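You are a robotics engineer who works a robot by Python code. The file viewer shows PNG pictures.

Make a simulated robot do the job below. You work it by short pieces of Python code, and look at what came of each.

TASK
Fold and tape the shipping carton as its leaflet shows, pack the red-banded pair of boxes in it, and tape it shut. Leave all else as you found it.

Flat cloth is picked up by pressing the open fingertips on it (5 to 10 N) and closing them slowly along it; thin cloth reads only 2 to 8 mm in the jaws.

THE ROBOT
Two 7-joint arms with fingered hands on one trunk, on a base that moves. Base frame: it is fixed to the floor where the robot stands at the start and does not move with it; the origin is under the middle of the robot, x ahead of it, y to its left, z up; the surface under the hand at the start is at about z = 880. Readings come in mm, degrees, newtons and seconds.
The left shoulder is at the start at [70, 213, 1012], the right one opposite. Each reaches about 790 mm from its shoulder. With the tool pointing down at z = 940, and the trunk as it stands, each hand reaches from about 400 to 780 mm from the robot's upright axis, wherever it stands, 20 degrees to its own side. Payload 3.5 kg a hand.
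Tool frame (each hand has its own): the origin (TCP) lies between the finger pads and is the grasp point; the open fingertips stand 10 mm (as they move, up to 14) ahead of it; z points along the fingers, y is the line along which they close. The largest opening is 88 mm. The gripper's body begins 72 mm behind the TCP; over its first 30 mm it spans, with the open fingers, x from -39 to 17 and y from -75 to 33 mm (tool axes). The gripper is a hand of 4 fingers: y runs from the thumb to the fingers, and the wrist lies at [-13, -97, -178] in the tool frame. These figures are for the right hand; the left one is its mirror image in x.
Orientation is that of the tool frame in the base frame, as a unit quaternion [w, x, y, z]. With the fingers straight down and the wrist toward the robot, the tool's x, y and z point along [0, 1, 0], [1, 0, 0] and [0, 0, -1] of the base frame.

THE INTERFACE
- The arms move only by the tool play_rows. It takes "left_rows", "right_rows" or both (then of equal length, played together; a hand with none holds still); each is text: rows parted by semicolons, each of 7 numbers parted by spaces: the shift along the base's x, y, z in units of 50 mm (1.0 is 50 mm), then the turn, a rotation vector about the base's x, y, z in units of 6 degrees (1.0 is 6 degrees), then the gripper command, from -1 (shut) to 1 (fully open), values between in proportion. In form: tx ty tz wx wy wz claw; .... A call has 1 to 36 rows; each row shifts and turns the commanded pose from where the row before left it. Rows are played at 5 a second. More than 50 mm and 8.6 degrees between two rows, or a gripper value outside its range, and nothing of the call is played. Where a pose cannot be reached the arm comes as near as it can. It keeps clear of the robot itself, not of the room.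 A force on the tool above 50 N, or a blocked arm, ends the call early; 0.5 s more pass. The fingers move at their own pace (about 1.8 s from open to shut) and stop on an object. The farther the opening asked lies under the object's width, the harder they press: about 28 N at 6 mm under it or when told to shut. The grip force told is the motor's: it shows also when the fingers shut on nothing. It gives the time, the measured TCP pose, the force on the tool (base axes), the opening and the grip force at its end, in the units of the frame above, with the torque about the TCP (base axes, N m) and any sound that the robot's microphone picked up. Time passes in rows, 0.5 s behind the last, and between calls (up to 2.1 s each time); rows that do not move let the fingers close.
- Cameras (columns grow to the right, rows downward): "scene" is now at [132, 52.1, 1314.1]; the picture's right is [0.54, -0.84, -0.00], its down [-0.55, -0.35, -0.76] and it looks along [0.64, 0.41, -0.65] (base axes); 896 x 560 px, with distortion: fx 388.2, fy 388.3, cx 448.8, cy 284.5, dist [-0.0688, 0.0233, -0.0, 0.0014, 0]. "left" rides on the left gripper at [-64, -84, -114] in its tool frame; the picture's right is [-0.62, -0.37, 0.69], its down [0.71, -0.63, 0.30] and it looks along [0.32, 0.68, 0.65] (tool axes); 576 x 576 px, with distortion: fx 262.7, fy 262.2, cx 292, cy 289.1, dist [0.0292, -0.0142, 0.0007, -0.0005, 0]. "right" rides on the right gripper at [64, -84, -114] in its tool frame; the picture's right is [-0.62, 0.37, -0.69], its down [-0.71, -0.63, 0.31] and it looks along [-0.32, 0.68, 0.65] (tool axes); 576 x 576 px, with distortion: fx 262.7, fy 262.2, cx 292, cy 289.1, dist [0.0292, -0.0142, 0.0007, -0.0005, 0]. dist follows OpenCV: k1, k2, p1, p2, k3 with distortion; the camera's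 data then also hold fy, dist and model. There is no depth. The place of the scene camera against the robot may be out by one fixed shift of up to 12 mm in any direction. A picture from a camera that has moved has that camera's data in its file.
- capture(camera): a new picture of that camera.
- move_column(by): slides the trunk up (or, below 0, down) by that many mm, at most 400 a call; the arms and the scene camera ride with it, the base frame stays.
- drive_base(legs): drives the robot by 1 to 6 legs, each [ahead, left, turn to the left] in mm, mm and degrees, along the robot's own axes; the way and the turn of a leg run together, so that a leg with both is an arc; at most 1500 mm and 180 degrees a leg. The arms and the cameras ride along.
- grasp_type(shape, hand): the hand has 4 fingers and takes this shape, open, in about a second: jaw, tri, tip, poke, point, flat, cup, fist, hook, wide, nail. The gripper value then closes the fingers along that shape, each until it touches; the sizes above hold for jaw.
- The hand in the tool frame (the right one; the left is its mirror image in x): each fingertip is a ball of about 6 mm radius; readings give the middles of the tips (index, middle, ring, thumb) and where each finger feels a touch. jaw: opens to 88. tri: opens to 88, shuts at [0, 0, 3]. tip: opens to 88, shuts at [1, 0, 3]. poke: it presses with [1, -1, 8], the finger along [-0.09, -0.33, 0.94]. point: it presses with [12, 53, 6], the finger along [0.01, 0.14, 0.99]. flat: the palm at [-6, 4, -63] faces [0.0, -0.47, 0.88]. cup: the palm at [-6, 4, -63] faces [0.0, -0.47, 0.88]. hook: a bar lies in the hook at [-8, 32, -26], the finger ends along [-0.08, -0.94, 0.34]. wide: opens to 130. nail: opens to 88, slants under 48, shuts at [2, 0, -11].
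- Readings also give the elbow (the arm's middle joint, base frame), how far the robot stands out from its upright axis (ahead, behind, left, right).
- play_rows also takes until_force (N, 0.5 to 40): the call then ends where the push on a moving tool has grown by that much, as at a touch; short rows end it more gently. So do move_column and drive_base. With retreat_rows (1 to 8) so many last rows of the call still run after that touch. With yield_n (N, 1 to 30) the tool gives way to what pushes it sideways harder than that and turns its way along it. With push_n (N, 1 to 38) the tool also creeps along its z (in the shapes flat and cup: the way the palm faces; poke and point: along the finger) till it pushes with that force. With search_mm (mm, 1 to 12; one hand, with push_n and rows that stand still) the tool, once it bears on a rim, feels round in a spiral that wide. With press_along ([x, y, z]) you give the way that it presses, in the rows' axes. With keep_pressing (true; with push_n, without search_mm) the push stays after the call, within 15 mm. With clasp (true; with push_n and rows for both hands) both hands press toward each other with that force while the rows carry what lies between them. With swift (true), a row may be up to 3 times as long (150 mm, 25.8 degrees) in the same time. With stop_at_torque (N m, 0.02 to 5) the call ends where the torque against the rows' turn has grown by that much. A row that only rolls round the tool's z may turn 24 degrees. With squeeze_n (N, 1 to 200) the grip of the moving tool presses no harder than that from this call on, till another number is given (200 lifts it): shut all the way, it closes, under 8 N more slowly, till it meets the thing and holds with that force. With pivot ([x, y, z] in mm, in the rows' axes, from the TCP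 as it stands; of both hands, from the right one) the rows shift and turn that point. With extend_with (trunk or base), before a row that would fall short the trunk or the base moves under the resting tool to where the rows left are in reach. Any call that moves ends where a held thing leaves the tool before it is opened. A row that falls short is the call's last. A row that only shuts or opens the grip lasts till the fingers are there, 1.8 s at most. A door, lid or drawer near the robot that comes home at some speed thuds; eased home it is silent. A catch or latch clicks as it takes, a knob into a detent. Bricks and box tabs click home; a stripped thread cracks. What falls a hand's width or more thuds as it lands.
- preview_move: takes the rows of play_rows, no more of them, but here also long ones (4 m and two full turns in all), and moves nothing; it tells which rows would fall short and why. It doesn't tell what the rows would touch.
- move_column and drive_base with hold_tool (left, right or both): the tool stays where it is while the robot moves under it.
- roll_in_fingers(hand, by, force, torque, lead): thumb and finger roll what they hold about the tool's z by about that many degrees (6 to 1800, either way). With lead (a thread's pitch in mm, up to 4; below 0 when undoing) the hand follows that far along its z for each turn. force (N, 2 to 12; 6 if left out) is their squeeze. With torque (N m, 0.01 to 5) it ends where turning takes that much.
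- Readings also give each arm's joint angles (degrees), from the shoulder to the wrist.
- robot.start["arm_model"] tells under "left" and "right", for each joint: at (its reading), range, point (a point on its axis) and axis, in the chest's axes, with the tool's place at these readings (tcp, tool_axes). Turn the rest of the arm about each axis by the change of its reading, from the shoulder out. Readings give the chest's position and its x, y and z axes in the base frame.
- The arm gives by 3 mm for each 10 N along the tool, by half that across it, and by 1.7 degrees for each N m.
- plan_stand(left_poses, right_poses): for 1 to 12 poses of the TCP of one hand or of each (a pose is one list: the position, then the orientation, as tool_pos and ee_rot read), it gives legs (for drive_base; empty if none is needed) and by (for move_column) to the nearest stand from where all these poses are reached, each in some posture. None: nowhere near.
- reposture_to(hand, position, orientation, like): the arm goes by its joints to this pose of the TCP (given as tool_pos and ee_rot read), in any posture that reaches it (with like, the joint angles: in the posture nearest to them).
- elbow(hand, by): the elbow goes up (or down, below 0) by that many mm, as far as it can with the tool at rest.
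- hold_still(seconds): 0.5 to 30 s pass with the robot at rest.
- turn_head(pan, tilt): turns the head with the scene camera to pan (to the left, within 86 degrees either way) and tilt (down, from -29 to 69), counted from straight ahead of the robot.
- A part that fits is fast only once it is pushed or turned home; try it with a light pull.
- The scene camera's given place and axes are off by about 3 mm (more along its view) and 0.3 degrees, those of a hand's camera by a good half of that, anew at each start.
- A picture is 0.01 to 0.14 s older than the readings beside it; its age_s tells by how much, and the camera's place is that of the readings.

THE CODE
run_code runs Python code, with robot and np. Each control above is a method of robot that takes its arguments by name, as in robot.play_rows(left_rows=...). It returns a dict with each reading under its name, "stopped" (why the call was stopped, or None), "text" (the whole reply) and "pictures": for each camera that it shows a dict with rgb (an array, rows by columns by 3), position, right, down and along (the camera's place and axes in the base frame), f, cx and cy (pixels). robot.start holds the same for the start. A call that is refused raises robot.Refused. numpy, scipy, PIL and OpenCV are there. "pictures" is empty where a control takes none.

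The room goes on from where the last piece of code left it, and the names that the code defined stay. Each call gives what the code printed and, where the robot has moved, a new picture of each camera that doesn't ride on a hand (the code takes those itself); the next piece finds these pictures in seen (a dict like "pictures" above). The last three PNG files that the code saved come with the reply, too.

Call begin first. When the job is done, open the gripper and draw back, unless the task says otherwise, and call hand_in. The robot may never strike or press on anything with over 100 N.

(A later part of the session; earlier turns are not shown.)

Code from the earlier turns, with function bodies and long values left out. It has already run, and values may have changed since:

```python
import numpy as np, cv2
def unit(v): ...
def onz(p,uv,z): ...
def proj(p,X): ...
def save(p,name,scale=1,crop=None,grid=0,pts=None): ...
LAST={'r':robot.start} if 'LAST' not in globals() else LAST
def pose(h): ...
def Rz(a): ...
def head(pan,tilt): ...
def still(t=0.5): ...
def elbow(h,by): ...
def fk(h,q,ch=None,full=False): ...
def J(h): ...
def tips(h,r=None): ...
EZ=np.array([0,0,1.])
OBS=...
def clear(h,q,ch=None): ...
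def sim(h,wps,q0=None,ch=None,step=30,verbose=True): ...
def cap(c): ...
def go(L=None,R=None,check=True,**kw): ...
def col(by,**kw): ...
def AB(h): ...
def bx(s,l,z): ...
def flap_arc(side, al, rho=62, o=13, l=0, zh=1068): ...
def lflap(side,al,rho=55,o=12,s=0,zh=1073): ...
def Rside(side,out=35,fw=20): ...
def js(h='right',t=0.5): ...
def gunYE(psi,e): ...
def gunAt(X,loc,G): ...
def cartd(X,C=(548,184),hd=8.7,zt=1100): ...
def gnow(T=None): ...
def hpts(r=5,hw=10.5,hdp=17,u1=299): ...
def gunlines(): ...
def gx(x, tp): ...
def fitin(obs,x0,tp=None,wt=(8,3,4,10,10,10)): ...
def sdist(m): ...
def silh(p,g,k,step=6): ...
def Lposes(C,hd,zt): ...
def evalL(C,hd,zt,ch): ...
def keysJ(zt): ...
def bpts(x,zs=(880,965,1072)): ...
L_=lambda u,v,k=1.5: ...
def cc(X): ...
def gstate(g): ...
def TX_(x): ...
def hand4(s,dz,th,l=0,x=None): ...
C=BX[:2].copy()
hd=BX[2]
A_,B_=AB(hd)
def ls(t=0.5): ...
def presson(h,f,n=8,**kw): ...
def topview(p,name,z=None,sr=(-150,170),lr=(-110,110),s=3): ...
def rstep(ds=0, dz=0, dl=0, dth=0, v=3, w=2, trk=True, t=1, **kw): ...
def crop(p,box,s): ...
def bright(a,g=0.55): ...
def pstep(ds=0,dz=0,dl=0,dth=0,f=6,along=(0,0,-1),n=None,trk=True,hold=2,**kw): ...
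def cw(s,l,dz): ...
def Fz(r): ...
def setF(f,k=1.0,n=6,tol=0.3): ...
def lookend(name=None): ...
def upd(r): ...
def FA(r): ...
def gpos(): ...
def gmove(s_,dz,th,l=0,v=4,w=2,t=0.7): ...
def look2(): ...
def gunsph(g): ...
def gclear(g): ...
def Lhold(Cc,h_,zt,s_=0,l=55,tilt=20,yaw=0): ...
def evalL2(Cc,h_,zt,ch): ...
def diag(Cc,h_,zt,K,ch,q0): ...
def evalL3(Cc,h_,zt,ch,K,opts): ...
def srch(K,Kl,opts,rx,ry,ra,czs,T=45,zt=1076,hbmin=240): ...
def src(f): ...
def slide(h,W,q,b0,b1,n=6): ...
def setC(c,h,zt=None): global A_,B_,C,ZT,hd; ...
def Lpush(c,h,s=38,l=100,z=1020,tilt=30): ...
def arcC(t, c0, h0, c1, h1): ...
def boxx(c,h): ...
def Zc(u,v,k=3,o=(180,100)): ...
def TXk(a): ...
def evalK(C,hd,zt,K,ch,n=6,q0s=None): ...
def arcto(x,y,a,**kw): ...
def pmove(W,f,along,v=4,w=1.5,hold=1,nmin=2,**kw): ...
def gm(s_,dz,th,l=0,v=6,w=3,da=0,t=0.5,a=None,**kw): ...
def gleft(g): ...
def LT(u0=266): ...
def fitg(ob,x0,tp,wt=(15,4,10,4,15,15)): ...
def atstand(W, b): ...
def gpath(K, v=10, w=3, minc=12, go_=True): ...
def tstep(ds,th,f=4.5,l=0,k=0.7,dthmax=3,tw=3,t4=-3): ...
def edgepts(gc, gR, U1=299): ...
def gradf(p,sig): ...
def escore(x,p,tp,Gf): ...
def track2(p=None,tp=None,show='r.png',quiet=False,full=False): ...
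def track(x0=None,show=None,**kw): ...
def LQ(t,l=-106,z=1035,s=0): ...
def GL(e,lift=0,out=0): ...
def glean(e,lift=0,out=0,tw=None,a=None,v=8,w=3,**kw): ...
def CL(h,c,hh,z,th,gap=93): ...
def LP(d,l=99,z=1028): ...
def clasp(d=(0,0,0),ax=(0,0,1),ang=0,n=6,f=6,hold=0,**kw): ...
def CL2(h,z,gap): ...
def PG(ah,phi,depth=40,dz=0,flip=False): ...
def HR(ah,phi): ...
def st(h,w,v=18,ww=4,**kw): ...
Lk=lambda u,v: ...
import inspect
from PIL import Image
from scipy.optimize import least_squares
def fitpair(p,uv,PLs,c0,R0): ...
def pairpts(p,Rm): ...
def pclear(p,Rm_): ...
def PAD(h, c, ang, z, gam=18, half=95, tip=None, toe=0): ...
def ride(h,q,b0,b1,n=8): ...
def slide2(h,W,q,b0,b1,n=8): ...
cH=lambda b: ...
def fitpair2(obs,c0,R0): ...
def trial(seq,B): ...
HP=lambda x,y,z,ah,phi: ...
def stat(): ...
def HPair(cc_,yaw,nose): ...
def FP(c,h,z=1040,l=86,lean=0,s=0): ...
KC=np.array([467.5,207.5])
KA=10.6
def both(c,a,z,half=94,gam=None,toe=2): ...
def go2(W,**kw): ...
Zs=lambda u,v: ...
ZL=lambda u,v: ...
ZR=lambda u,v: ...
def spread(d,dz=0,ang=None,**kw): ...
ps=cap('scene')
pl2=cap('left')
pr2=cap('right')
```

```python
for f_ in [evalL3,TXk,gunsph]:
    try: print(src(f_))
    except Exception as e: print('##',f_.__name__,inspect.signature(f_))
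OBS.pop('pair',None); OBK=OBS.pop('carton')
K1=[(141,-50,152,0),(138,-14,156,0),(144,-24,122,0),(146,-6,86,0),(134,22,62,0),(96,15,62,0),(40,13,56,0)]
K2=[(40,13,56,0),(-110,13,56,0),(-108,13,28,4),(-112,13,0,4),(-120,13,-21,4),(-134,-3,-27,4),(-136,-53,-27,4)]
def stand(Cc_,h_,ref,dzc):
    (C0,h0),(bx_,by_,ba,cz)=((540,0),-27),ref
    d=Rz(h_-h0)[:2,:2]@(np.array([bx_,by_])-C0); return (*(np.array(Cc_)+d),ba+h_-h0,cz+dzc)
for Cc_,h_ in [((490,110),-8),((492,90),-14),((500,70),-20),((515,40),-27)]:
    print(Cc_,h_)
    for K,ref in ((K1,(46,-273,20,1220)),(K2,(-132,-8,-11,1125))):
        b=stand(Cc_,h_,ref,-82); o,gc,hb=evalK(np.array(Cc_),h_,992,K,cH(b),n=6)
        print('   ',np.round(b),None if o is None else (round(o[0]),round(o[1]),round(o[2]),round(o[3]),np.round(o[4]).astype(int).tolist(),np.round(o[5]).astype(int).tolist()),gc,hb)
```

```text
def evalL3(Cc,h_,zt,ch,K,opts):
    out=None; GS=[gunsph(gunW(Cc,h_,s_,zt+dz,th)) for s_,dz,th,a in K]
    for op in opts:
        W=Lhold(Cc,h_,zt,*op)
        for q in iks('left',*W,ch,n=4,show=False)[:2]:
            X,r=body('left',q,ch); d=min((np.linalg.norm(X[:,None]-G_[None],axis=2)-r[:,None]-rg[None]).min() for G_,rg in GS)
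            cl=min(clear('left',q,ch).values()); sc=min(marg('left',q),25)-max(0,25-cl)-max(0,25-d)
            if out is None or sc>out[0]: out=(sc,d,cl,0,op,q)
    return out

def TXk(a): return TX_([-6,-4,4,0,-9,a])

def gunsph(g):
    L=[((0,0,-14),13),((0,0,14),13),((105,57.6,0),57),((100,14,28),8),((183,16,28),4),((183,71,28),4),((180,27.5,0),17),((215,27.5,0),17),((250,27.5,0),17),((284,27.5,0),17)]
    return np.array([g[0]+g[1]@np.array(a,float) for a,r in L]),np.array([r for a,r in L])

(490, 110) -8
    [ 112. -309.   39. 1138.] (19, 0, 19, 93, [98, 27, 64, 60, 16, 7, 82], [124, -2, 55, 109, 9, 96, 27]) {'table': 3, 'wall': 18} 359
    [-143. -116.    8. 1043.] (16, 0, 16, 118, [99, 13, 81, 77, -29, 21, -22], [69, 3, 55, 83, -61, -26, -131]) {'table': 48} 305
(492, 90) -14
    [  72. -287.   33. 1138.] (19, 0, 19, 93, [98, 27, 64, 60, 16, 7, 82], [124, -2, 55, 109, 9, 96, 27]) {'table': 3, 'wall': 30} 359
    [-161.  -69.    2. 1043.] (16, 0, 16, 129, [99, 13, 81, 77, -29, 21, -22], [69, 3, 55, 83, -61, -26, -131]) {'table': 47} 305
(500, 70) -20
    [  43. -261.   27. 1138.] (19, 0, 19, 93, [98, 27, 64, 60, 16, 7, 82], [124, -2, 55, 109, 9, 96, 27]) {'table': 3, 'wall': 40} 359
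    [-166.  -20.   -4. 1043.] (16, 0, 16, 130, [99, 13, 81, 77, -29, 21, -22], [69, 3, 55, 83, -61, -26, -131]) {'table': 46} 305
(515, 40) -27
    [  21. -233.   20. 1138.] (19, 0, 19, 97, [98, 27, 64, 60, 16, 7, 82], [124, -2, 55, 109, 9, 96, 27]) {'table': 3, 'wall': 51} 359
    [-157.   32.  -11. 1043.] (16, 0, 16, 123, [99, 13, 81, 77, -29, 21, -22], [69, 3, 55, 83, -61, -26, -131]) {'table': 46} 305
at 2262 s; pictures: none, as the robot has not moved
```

```python
TC=np.array([492,150.]); TH=-20
for K,ref,opts in ((K1[:5],(46,-273,20,1220),[(-62,0,t_,y_) for t_ in (0,10,20) for y_ in (0,30)]),(K1[4:]+K2[:1],(46,-273,20,1220),[(-20,58,20,30)]),(K2,(-132,-8,-11,1125),[(-20,58,20,30)])):
    b=stand(TC,TH,ref,-82); o,gc,hb=evalK(TC,TH,992,K,cH(b),n=6); ol=evalL3(TC,TH,992,cH(b),K,opts)
    print(np.round(b),round(o[0]),gc,hb,'L',None if ol is None else (np.round(ol[:3]),ol[4],np.round(ol[5]).astype(int).tolist()))
# turning with paddles on the end walls from outside
def trial2(seq,B,qs=None):
    qs=qs or {h:J(h) for h in ('left','right')}; Wl=None
    for s_ in seq:
        if isinstance(s_,dict):
            for h in ('left','right'):
                qs[h],me,mm,mc=sim(h,[s_[h]],q0=qs[h],ch=cH(B),verbose=False); print('  ',h,round(me),round(mm),np.round(qs[h]).astype(int).tolist(),np.round(fk(h,qs[h],cH(B),True)[2][3]),{k:round(v) for k,v in mc.items() if v<45})
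            Wl=s_
        else:
            for h in ('left','right'): qs[h]=slide2(h,Wl[h],qs[h],B,s_)
            B=s_
    return qs
B=tuple(LAST['r']['robot x, y, heading'])+(1270,)
trial2([both(KC,KA,1095,140),both(KC,KA,940,135),both((490,160),25,940,128),(20,-120,35,1270),both(TC,50,940,128),(70,-220,50,1270),both(TC,70,940,128)],B);
```

```text
[  35. -181.   27. 1138.] 28 {'table': 3, 'wall': 40} 429 L (array([  5.,  26., 150.]), (-62, 0, 0, 0), [115, -1, 23, 44, 70, -101, 167])
[  35. -181.   27. 1138.] 18 {} 359 L None
[-174.   60.   -4. 1043.] 16 {'table': 46} 305 L (array([ -4.,  -4., 104.]), (-20, 58, 20, 30), [107, 25, 51, 27, -7, -81, -77])
   left 0 35 [135, 53, 46, 96, 46, -32, 51] [  98.  459. 1394.] {}
   right 0 37 [121, 16, 63, 87, 40, -24, 76] [ 284. -229. 1409.] {}
   left 0 39 [112, 53, 44, 95, 30, -18, 47] [ 131.  464. 1325.] {}
   right 0 37 [103, 14, 57, 85, 30, -9, 70] [ 315. -215. 1320.] {}
   left 0 37 [110, 48, 50, 107, 32, 2, 71] [ 154.  447. 1327.] {}
   right 0 36 [101, 13, 52, 67, 26, -31, 51] [ 317. -212. 1310.] {}
 slide err 0 m 39 [105, 28, 53, 90, 28, -16, 55] [ 104.  342. 1324.] {}
 slide err 0 m 35 [109, 43, 51, 109, 31, 1, 69] [ 488. -281. 1329.] {}
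   left 0 34 [105, 29, 58, 110, 36, 12, 87] [ 101.  343. 1329.] {}
   right 0 40 [107, 37, 48, 86, 28, -27, 41] [ 489. -247. 1326.] {}
 slide err 0 m 36 [103, 23, 58, 94, 32, -4, 70] [  58.  240. 1321.] {}
 slide err 0 m 48 [109, 46, 49, 96, 30, -15, 51] [ 567. -268. 1325.] {'shelf': 63}
   left 0 38 [103, 20, 62, 106, 41, 15, 97] [  71.  234. 1324.] {}
   right 0 54 [106, 35, 45, 74, 28, -39, 32] [ 554. -211. 1320.] {'shelf': 35}
at 2262 s; pictures: none, as the robot has not moved
```

```python
o=OBS['shelf']; OBS['shelf']=(o[0],o[1],(0,-130,0),o[3])
go2(both(KC,KA,1097,146),check=False,v=15)
go2(both(KC,KA,940,140,toe=3),check=False,v=14,until_force=3)
r=col(-60,hold_tool='both'); print(LAST['r']['chest position'])
go2(both(KC,KA,940,129,toe=3),check=False,v=3)
r=clasp(n=8,f=6); print(LAST['r'].get('left_touch'),LAST['r'].get('right_touch')); print(np.round(tips('left')[1]),np.round(tips('right')[1]))
```

```text
left [ 438.  352. 1096.] F [0.46, 0.05, -0.39] [137, 54, 44, 98, 46, -32, 52] {}
   right [ 495.   68. 1097.] F [-0.19, 0.08, -0.07] [122, 19, 63, 90, 39, -23, 76] {}
   None
   left [441. 343. 941.] F [-0.39, 0.06, -0.08] [114, 55, 43, 97, 29, -18, 47] {}
   right [490.  74. 940.] F [0.04, -0.09, 0.11] [104, 16, 56, 89, 28, -7, 71] {}
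   None
   > stops so far: 2
chest [-62.5, 3.7, 1215.4] [-776.0, 64.0]
[-62.5, 3.7, 1215.4]
   left [444. 335. 938.] F [-0.05, 0.7, 0.1] [122, 55, 44, 100, 36, -20, 50] {}
   right [492.  81. 938.] F [-0.14, -0.57, -0.37] [110, 16, 60, 90, 33, -11, 74] {}
   None
 mid [ 454.4  206.6 1011.4] gap 147.2 FL [-0.81, 6.58, -0.93] FR [0.97, -5.33, 0.67] None
[[-9.6, 77.7, -16.3], [9.1, 88.0, -12.0], [26.7, 79.9, -15.3], None] [[9.6, 80.4, -17.7], [-8.8, 88.1, -13.9], None, [19.0, 19.1, -55.5]]
[443. 334. 938.] [492.  81. 940.]
at 2278 s; pictures: scene
```

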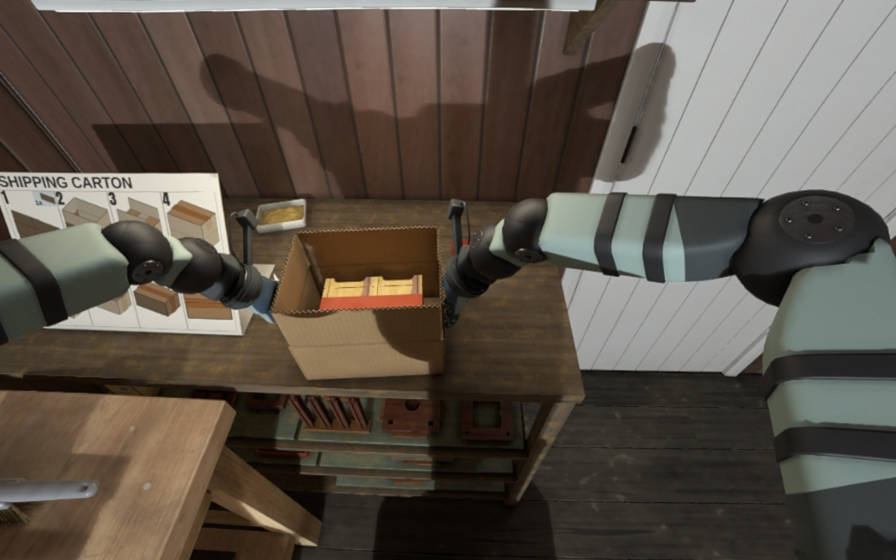

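```python
def cstate():
    tl,tr=tips('left')[1],tips('right')[1]; d=tl-tr; return (tl+tr)[:2]/2, np.degrees(np.arctan2(d[1],d[0]))-90
def cmove(c,a,f=6,v=5,w=1.5,dz=0):
    m,a0=cstate(); piv=(pose('left')[0]+pose('right')[0])[:2]/2; da=a-a0
    d=np.array(c)-(piv+Rz(da)[:2,:2]@(m-piv)); n=int(max(3,np.linalg.norm(d)/v,abs(da)/w)); 
    r=clasp(d=(d[0],d[1],dz),ang=da,n=min(n,34),f=f,hold=1); m,a0=cstate(); print('  at',np.round(m,1),round(a0,1),[np.round(J(h)).astype(int).tolist() for h in ('left','right')]); return r
cmove((490,160),25)
r=arcto(20,-120,35,hold_tool='both'); r=still(); print(r['left_mean force'],r['right_mean force'])
cmove(TC,50); head(0,48)
```

```text
mid [ 478.4  155.  1012. ] gap 148.5 FL [-1.85, 5.26, -0.51] FR [1.78, -5.9, 0.46] None
  at [490.1 161.1] 24.8 [[120, 49, 49, 111, 37, -2, 75], [109, 16, 53, 74, 29, -32, 54]]
base [20.3, -124.2, 34.1] None
[-2.58, 3.51, 0.08] [2.01, -4.2, 0.47]
 mid [ 486.2  140.4 1011.6] gap 148.4 FL [-3.47, 4.5, 0.6] FR [3.37, -4.37, 0.89] None
  at [494.3 150.6] 49.6 [[117, 30, 56, 115, 38, 7, 94], [116, 36, 47, 89, 30, -32, 45]]
at 2294 s; pictures: scene
```

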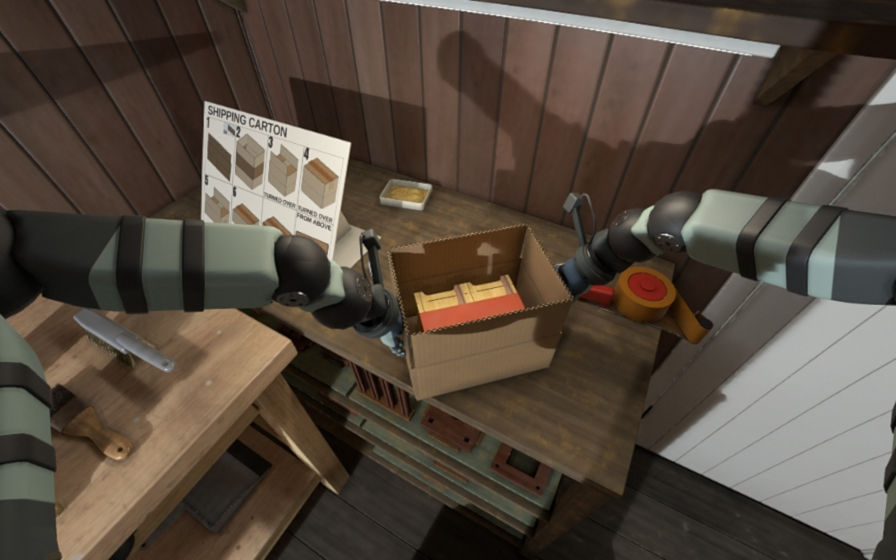

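```python
r=arcto(60,-210,48,hold_tool='both'); r=still(); print(r['left_mean force'],r['right_mean force'])
cmove(TC,70.5)
for h in ('left','right'): print({k:round(v) for k,v in clear(h,J(h)).items() if v<70})
spread(14,0,v=4); head(-5,48)
ps=cap('scene'); save(ps,'/tmp/a.png',scale=3,crop=(300,150,700,450))
```

```text
base [59.7, -205.5, 48.4] None
[-4.84, 3.68, 0.09] [4.14, -3.53, 0.23]
 mid [ 489.2  139.9 1011. ] gap 147.0 FL [-5.88, 2.28, -0.38] FR [6.16, -2.38, -0.7] None
  at [493.7 152.1] 70.1 [[116, 18, 60, 111, 42, 10, 108], [115, 35, 42, 78, 28, -44, 35]]
{}
{'shelf': 39}
   left [364. 199. 939.] F [-0.03, -0.06, -0.06] [116, 22, 59, 114, 41, 11, 107] {}
   right [623. 105. 938.] F [0.19, 0.16, -0.11] [115, 35, 41, 75, 28, -46, 34] {}
   None
at 2306 s; pictures: scene, a.png
```

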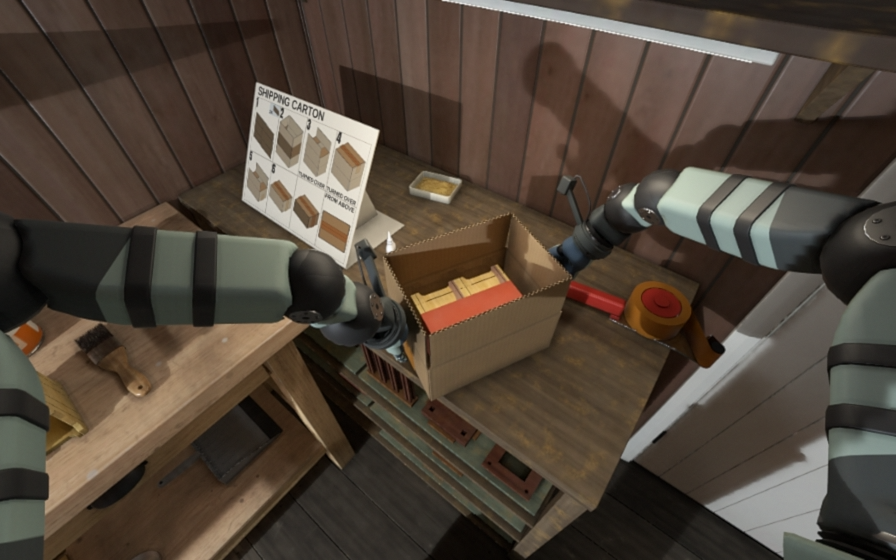

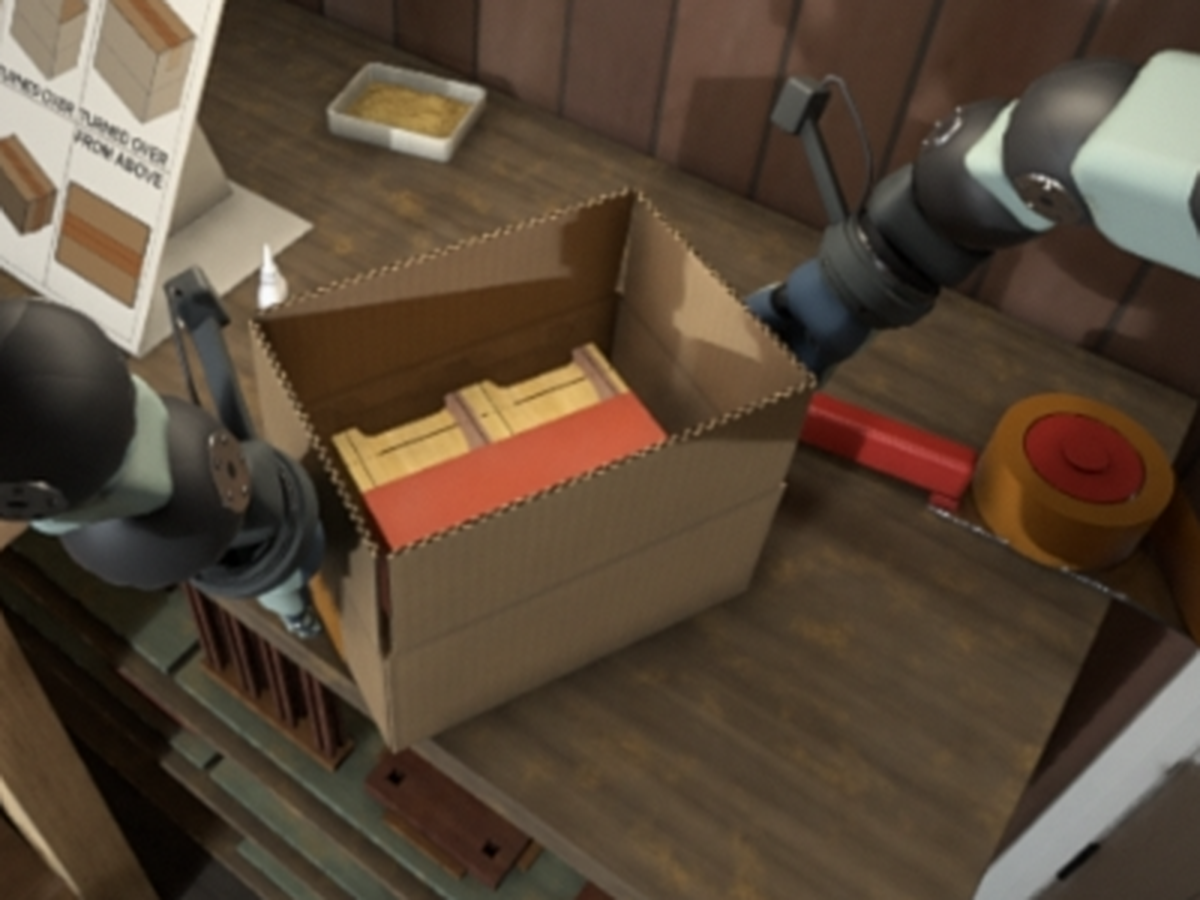

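```python
Zs=lambda u,v:np.array((300+u/3,150+v/3))
K={}
for nm,uv,z in [('NL',(255,322),1073),('FL',(633,190),1073),('FR',(812,381),1073),('NR',(387,553),1073),('bNR',(393,752),880),('bFR',(747,590),880),('hNR',(390,655),987),('hFR',(783,484),987)]: K[nm]=onz(ps,Zs(*uv),z); print(nm,np.round(K[nm]))
c_=np.mean([K[k][:2] for k in ('NL','FL','FR','NR')],0); d=K['FL']+K['FR']-K['NL']-K['NR']; print(c_,np.degrees(np.arctan2(d[1],d[0])))
setC(c_,np.degrees(np.arctan2(d[1],d[0])),992)
def sflap(al,rho=58,o=8,zh=984,gam=10,toe=5):
    a=np.radians(al); half=120-(rho*np.sin(a)-o*np.cos(a)); z=zh+rho*np.cos(a)+o*np.sin(a)
    return both(C,hd+90,z,half,gam,toe)
B=tuple(LAST['r']['robot x, y, heading'])+(LAST['r']['chest position'][2],)
trial2([sflap(-8),sflap(30),sflap(60),sflap(90)],B);
```

```text
NL [ 405.  266. 1073.]
FL [ 627.  193. 1073.]
FR [ 567.   36. 1073.]
NR [ 352.  114. 1073.]
bNR [349. 118. 880.]
bFR [575.  35. 880.]
hNR [350. 116. 987.]
hFR [573.  35. 987.]
[487.7 152.4] -19.022388441949925
   left 0 31 [125, 27, 67, 108, 46, -11, 108] [  17.  231. 1366.] {}
   right 0 44 [121, 24, 36, 58, 35, -71, 35] [ 506. -179. 1341.] {'shelf': 15}
   left 0 38 [123, 20, 68, 101, 46, -11, 109] [  53.  219. 1364.] {}
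   right 0 47 [123, 25, 42, 66, 37, -64, 38] [ 506. -186. 1347.] {'shelf': 10}
   left 0 38 [120, 16, 68, 97, 45, -9, 108] [  78.  214. 1352.] {}
   right 0 47 [121, 26, 45, 71, 37, -58, 41] [ 510. -186. 1341.] {'shelf': 12}
   left 0 36 [116, 13, 67, 95, 44, -6, 107] [  94.  214. 1335.] {}
   right 0 48 [118, 26, 47, 74, 36, -53, 42] [ 515. -184. 1328.] {'shelf': 17}
at 2306 s; pictures: none, as the robot has not moved
```

```python
r=col(-30,hold_tool='both'); r=elbow('right',-40); print(LAST['r']['right_elbow'])
go2(sflap(-12),check=False,v=12)
W=[sflap(al) for al in (0,15,30,45,60)]
go2({h:[w[h] for w in W] for h in ('left','right')},check=False,v=6)
ps=cap('scene'); save(ps,'/tmp/a.png',scale=3,crop=(300,130,700,430))
```

```text
> stops so far: 2
chest [65.3, -203.2, 1185.3] [-748.0, 92.0]
   > stops so far: 2
elbow [551.9, -220.9, 1248.2]
 R pos [ 569.5  110.5 1011.4] y [0.49, 0.1, -0.87] z [-0.81, 0.42, -0.41] F [-0.2, -0.4, -0.8] T [-0.01, 0.0, -0.01] w 0.0 g 0.1 J [106, 38, 67, 68, 58, -41, 15]
[551.9, -220.9, 1248.2]
   left [ 355.  197. 1039.] F [0.18, 0.13, 0.17] [131, 28, 67, 109, 47, -15, 110] {}
   right [ 616.  107. 1038.] F [-0.09, 0.22, -0.16] [119, 19, 44, 45, 68, -74, 8] {'shelf': 33}
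   None
   > left_touch: [[-9.2, 75.0, -13.0], [10.0, 82.0, -7.9], [29.3, 76.4, -13.9], -]
   > right_touch: [[8.0, 74.1, -12.9], [-12.3, 82.2, -8.0], [-30.1, 74.2, -12.4], -]
   > stops so far: 3, the hardest at 51 N
   > stopped in row 15 (left hand): the force on the tool passed its limit at 51 N (the readings are from after the stop); the commanded pose is now the measured one
   left [ 375.  196. 1038.] F [-24.41, 8.11, 0.72] [132, 14, 64, 95, 54, -24, 110] {}
   right [ 608.  109. 1044.] F [25.02, -9.01, -1.62] [122, 24, 60, 60, 73, -49, 16] {'shelf': 12}
   stopped in row 15 (left hand): the force on the tool passed its limit at 51 N (the readings are from after the stop); the commanded pose is now the measured one
at 2316 s; hardest force stop 51 N; pictures: scene, a.png
```

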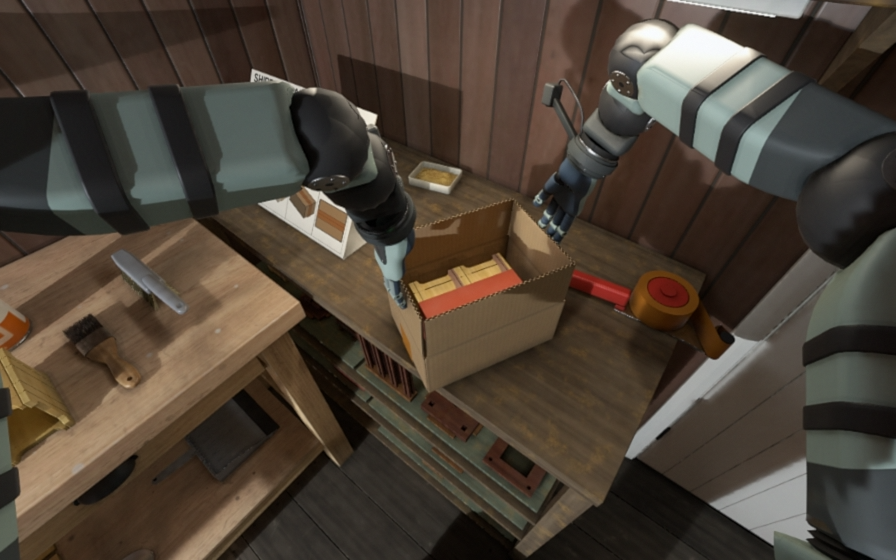

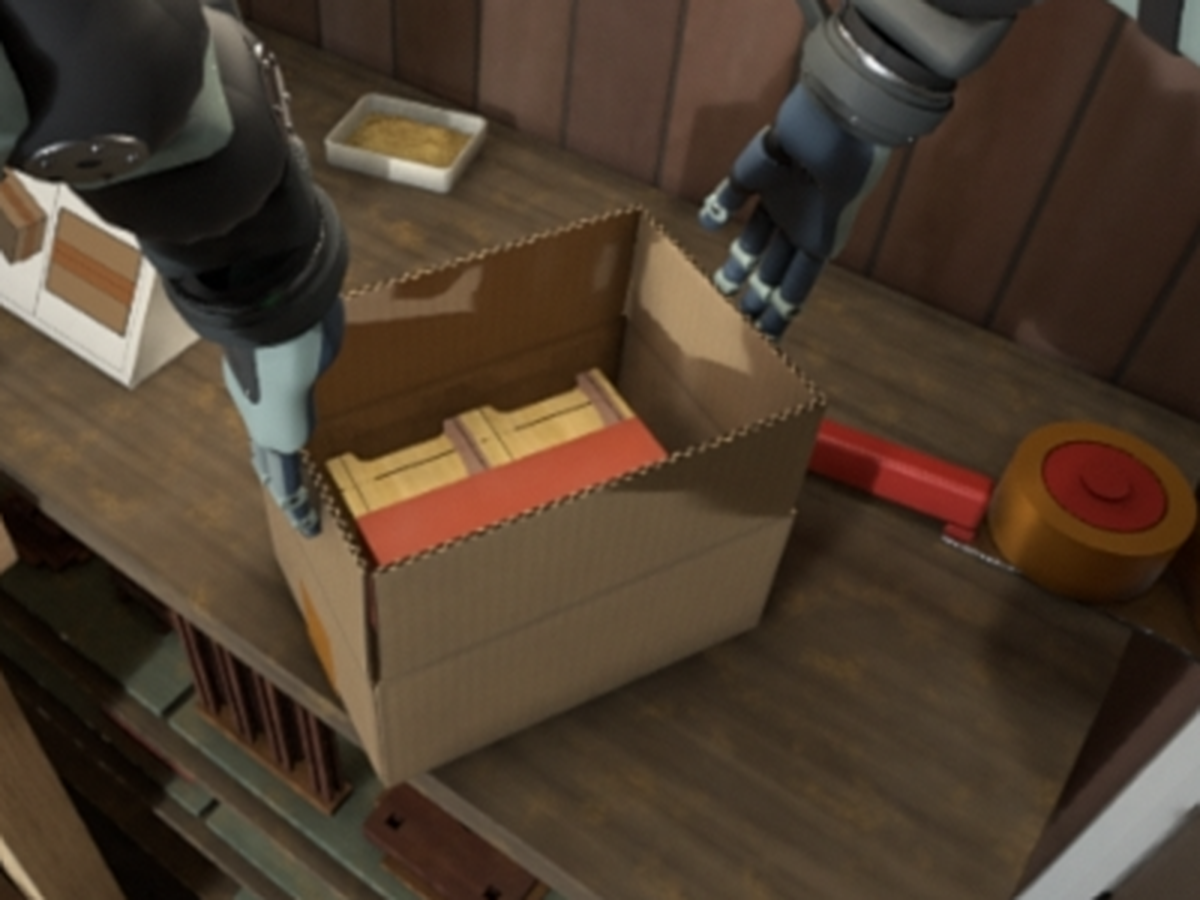

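```python
spread(24,0,v=5)
pl2=cap('left'); pr2=cap('right'); save(pl2,'/tmp/a.png',scale=1.8); save(pr2,'/tmp/b.png',scale=1.8)
```

```text
left [ 363.  200. 1037.] F [-0.15, -0.09, -0.57] [131, 19, 65, 101, 51, -21, 110] {}
   right [ 619.  107. 1039.] F [-0.04, -0.19, -0.02] [122, 23, 53, 56, 69, -57, 14] {'shelf': 19}
   None
at 2318 s; pictures: scene, a.png, b.png
```

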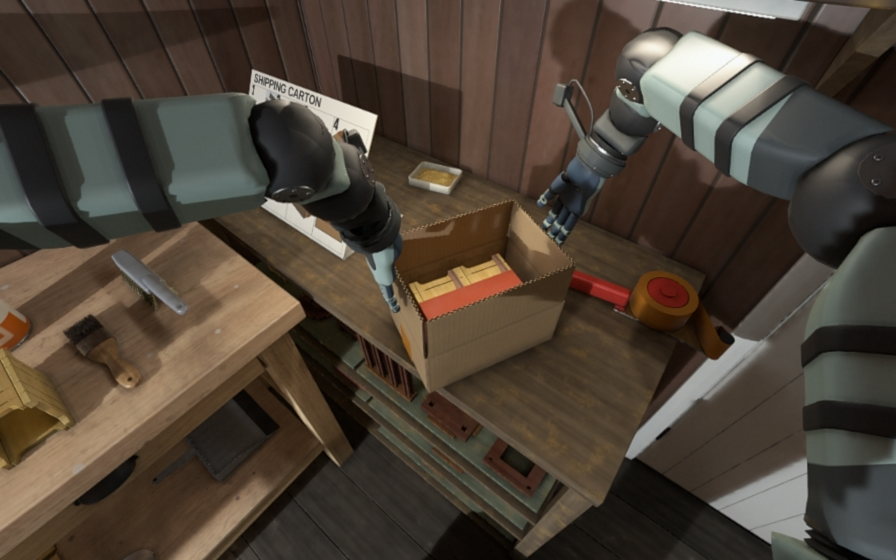

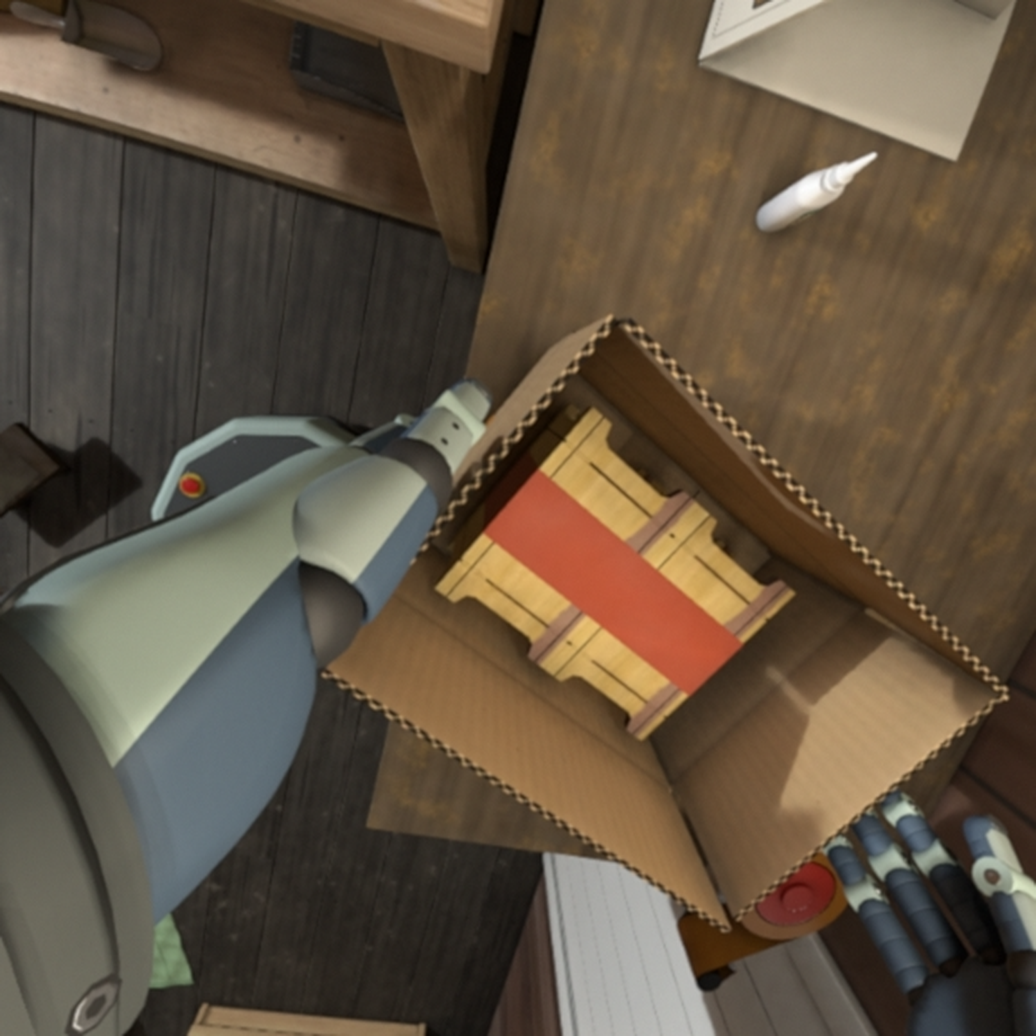

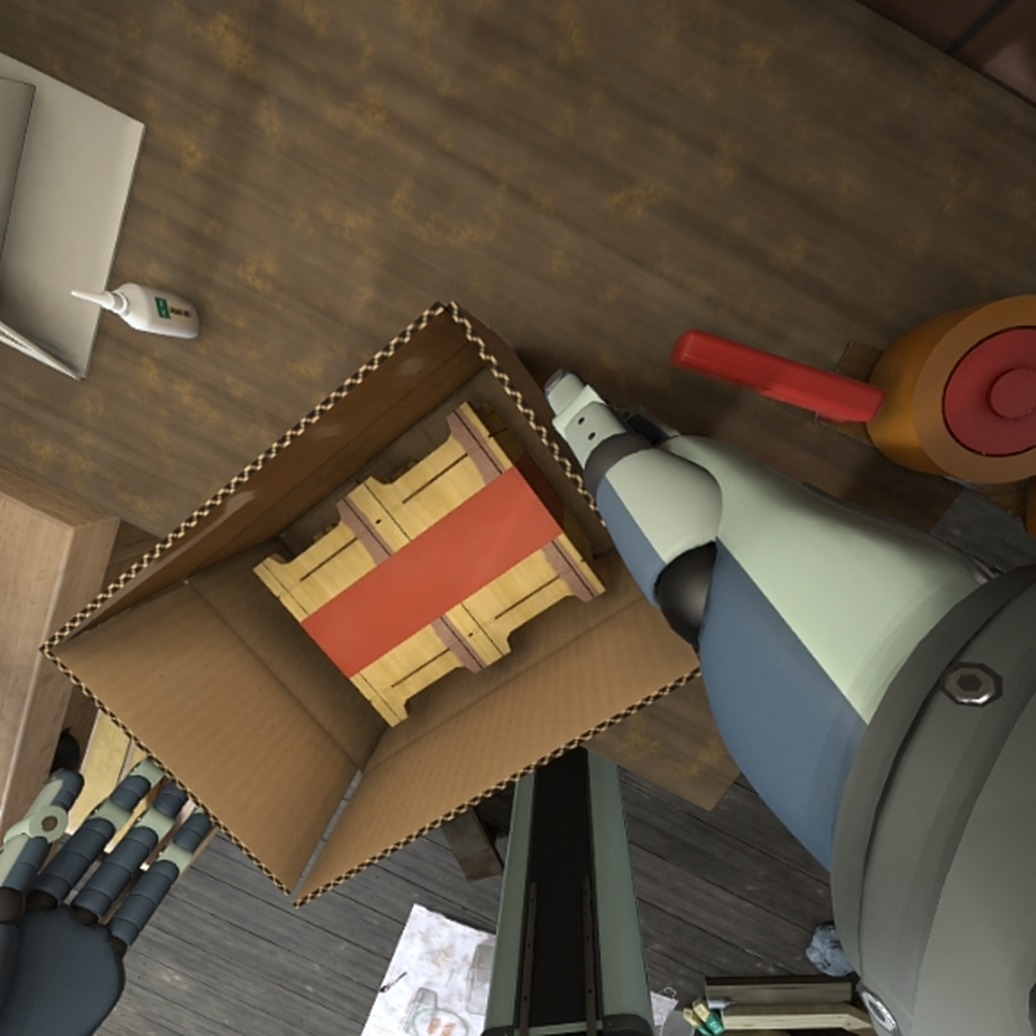

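```python
def LP(s,l,z,gam=8,toe=0):
    W=PAD('left',cw(s,l,0)[:2],hd+90,z,gam,0,toe=toe); return W
def RP(s,l,z,gam=8,toe=0): return PAD('right',cw(s,l,0)[:2],hd+90,z,gam,0,toe=toe)
def stl(h,W,**kw):
    kw.setdefault('v',12); kw.setdefault('w',4)
    r=go(**{h[0].upper():W},quiet=True,**kw); stp=LAST['r']['stopped']; r=still(); F=np.array(r[h+'_mean force'])
    print('  ',h,'tips',np.round([cc(x) for x in tips(h)]).astype(int).tolist(),'F(A,B,z)',np.round([F@A_,F@B_,F[2]],1),np.round(J(h)).astype(int).tolist(),{k:round(v) for k,v in clear(h,J(h)).items() if v<40},stp); return r
stl('left',[LP(-138,0,1090),LP(-30,40,1090),LP(-30,45,1050)],until_force=3)
stl('left',[LP(-30,80,1048),LP(-30,105,1038)],until_force=3,v=5)
ps=cap('scene'); save(ps,'/tmp/a.png',scale=3,crop=(300,130,700,430)); save(cap('right'),'/tmp/b.png',scale=1.4)
```

```text
left tips [[-30, 63, 1062], [-31, 46, 1049], [-31, 27, 1055], [-32, 82, 1102]] F(A,B,z) [-0.2  0.3  0.1] [126, 0, 61, 67, 48, -34, 103] {} None
   left tips [[-29, 121, 1050], [-30, 103, 1038], [-30, 84, 1043], [-31, 139, 1091]] F(A,B,z) [ 0.4 -1.8  1.2] [120, -6, 51, 47, 44, -44, 96] {} None
at 2331 s; pictures: scene, a.png, b.png
```

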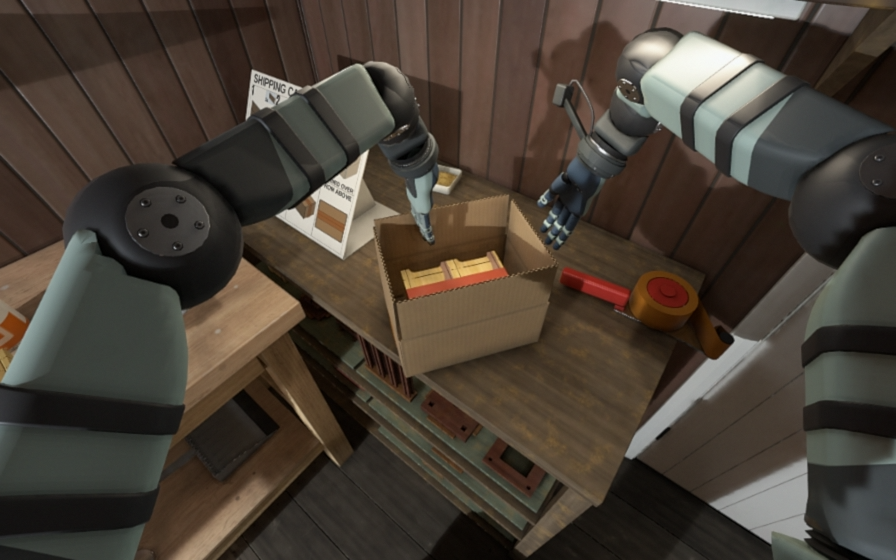

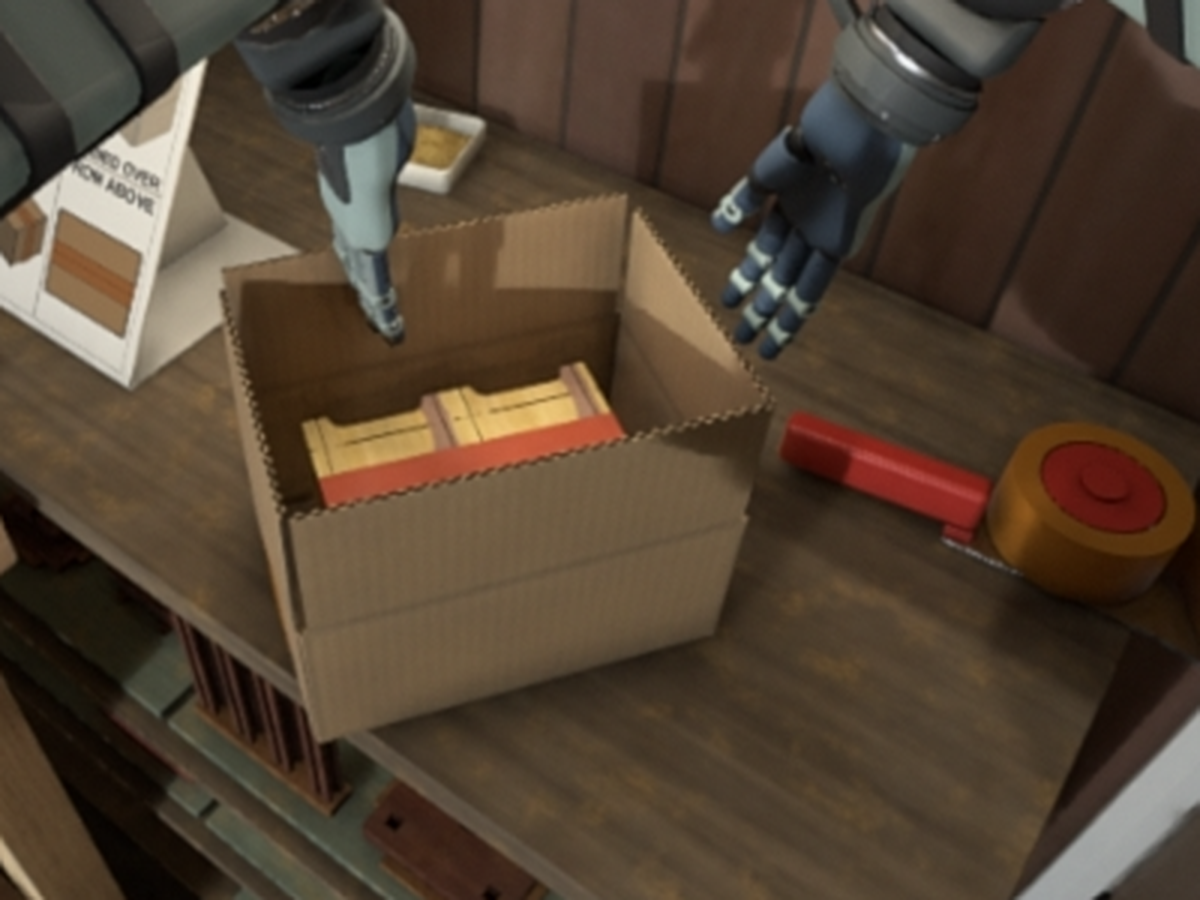

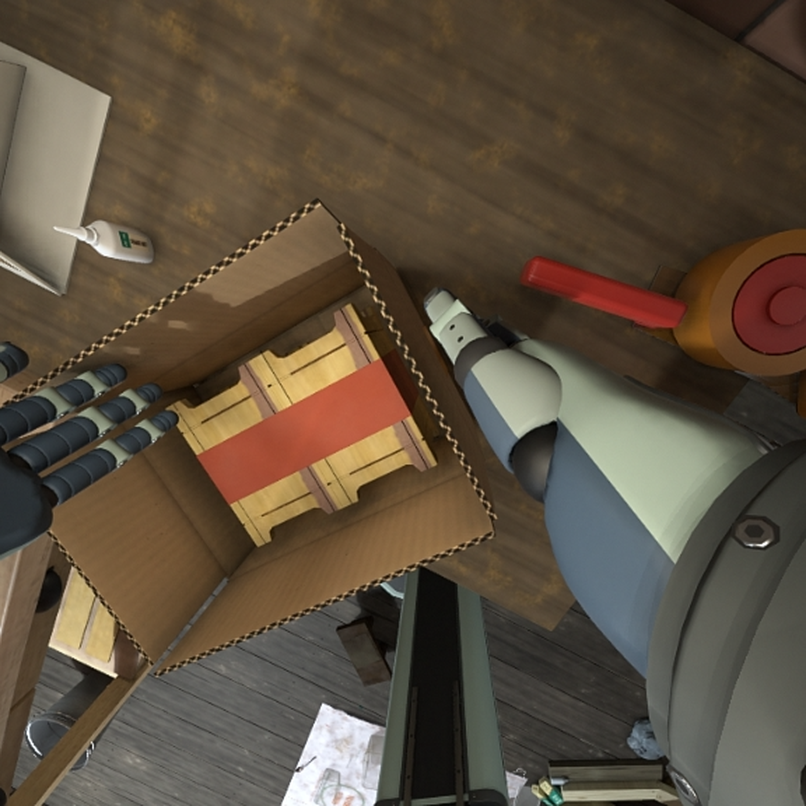

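```python
Zs=lambda u,v:np.array((300+u/3,130+v/3))
def cfit(p,pts):
    # pts: (s,l,z,uv)
    def rs(x):
        a,b=AB(x[2]); return np.concatenate([np.ravel(proj(p_,np.r_[x[:2],z]+a*s+b*l))[:2]-np.array(uv) for p_,s,l,z,uv in pts])
    o=least_squares(rs,[C[0],C[1],hd],loss='soft_l1'); print('carton',np.round(o.x,1),np.round(o.fun).astype(int).tolist()); return o.x
x=cfit(ps,[(ps,-121,-86,880,Zs(320,742)),(ps,121,-86,880,Zs(713,634)),(ps,-121,-86,987,Zs(302,632)),(ps,121,-86,987,Zs(746,516)),(ps,120,84,987,Zs(620,314))])
setC(x[:2],x[2],992)
def farflap(al,rho=58,o=8,zh=984,l=0,toe=5):
    a=np.radians(al); return RP(120-(rho*np.sin(a)-o*np.cos(a)),l,zh+rho*np.cos(a)+o*np.sin(a),10,toe)
stl('right',[farflap(-10,rho=66)],check=False,until_force=3)
r=stl('right',[farflap(al,rho=66) for al in (0,15,30)],check=False,until_force=4,v=4)
ps=cap('scene'); save(ps,'/tmp/a.png',scale=3,crop=(300,130,700,430)); save(cap('right'),'/tmp/b.png',scale=1.4)
```

```text
carton [487.9 183.  -28.7] [-1, 0, 1, -1, -1, 0, 1, 0, 0, 0]
   right tips [[138, 21, 1061], [137, 3, 1047], [138, -16, 1052], [143, 37, 1101]] F(A,B,z) [ 0.1  0.  -0.2] [119, 23, 58, 51, 69, -60, 21] {'shelf': 17} None
   > right_touch: [-, [-8.9, 85.9, -8.7], -, -]
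   > stops so far: 3, the hardest at 51 N
   > stopped in row 13 (right hand): the force on the tool changed by as much as was asked; the commanded pose now lies on the row's line, as far along as the tool got
   right tips [[99, 15, 1059], [100, -2, 1047], [100, -23, 1052], [105, 32, 1101]] F(A,B,z) [1.6 0.1 0.8] [118, 26, 68, 60, 70, -50, 29] {'shelf': 14} stopped in row 13 (right hand): the force on the tool changed by as much as was asked; the commanded pose now lies on the row's line, as far along as the tool got
at 2337 s; pictures: scene, a.png, b.png
```

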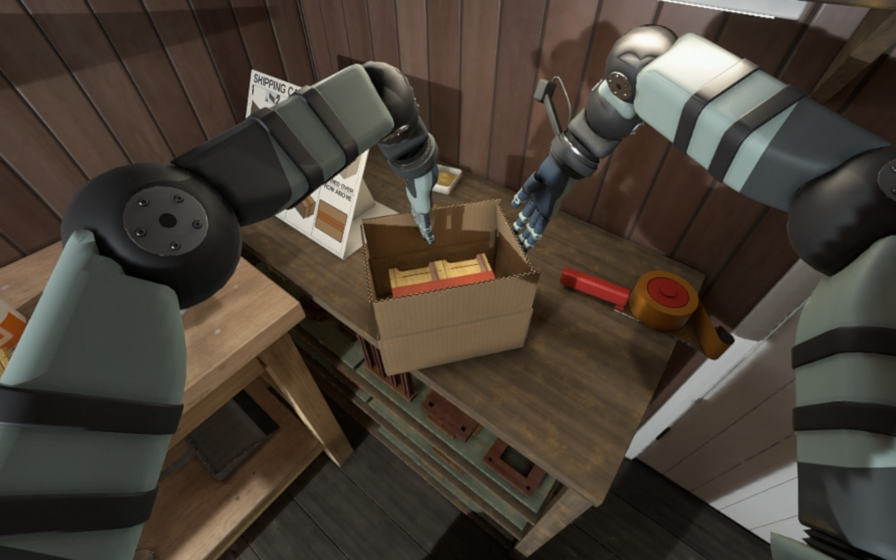

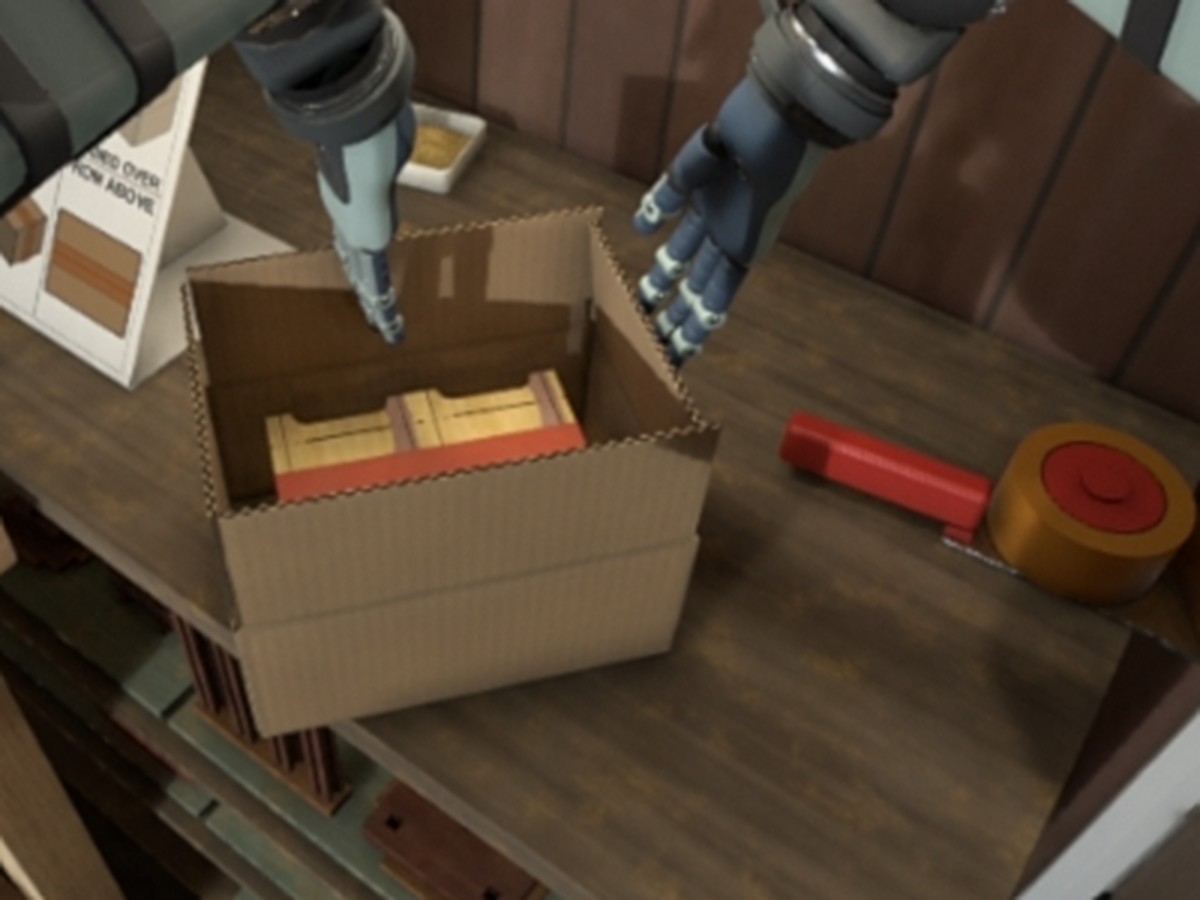

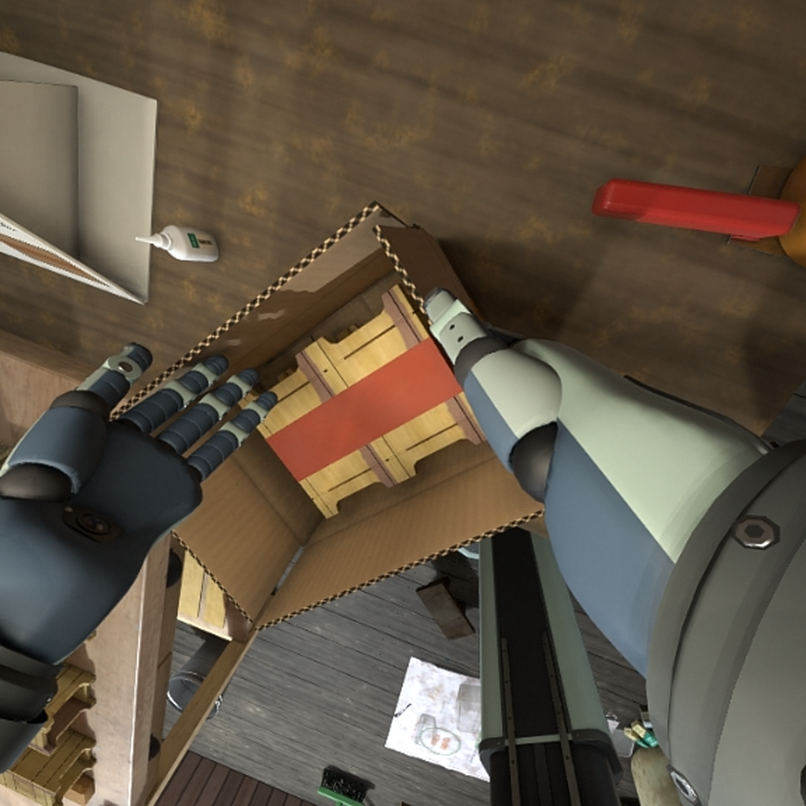

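```python
x=cfit(ps,[(ps,-121,-86,880,Zs(264,737)),(ps,121,-86,880,Zs(671,650)),(ps,-121,-86,987,Zs(238,630)),(ps,121,-86,987,Zs(697,535)),(ps,120,84,987,Zs(590,328))])
setC(x[:2],x[2],992); print('left tips',np.round([cc(x) for x in tips('left')]),'right',np.round(cc(tips('right')[1])))
stl('right',[RP(140,0,1050,6,3),RP(135,0,1090,4),RP(35,-40,1090,2),RP(35,-45,1050,2)],check=False,until_force=3)
ps=cap('scene'); save(ps,'/tmp/a.png',scale=3,crop=(300,130,700,430))
```

```text
carton [468.  198.4 -32.1] [-1, 1, 0, 0, -1, 0, 1, 0, 1, -1]
left tips [[ -15.   84. 1050.]
 [ -10.   68. 1036.]
 [  -6.   50. 1042.]
 [ -19.  103. 1090.]] right [ 125.    1. 1047.]
   > the right forearm leant on something, up to 56 N
   > hardest press of base, trunk or arm so far: 55 N
   > stops so far: 4, the hardest at 51 N
   > stopped in row 6 (right hand): the arm was blocked (forearm on something outside); the commanded pose is now the measured one
   right tips [[154, 22, 1071], [153, 4, 1061], [153, -16, 1067], [156, 44, 1110]] F(A,B,z) [ 0.  -0.4 -0.3] [122, 14, 46, 45, 68, -69, 29] {'shelf': 6} stopped in row 6 (right hand): the arm was blocked (forearm on something outside); the commanded pose is now the measured one
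at 2340 s; hardest press of base, trunk or arm so far: 55 N; pictures: scene, a.png
```

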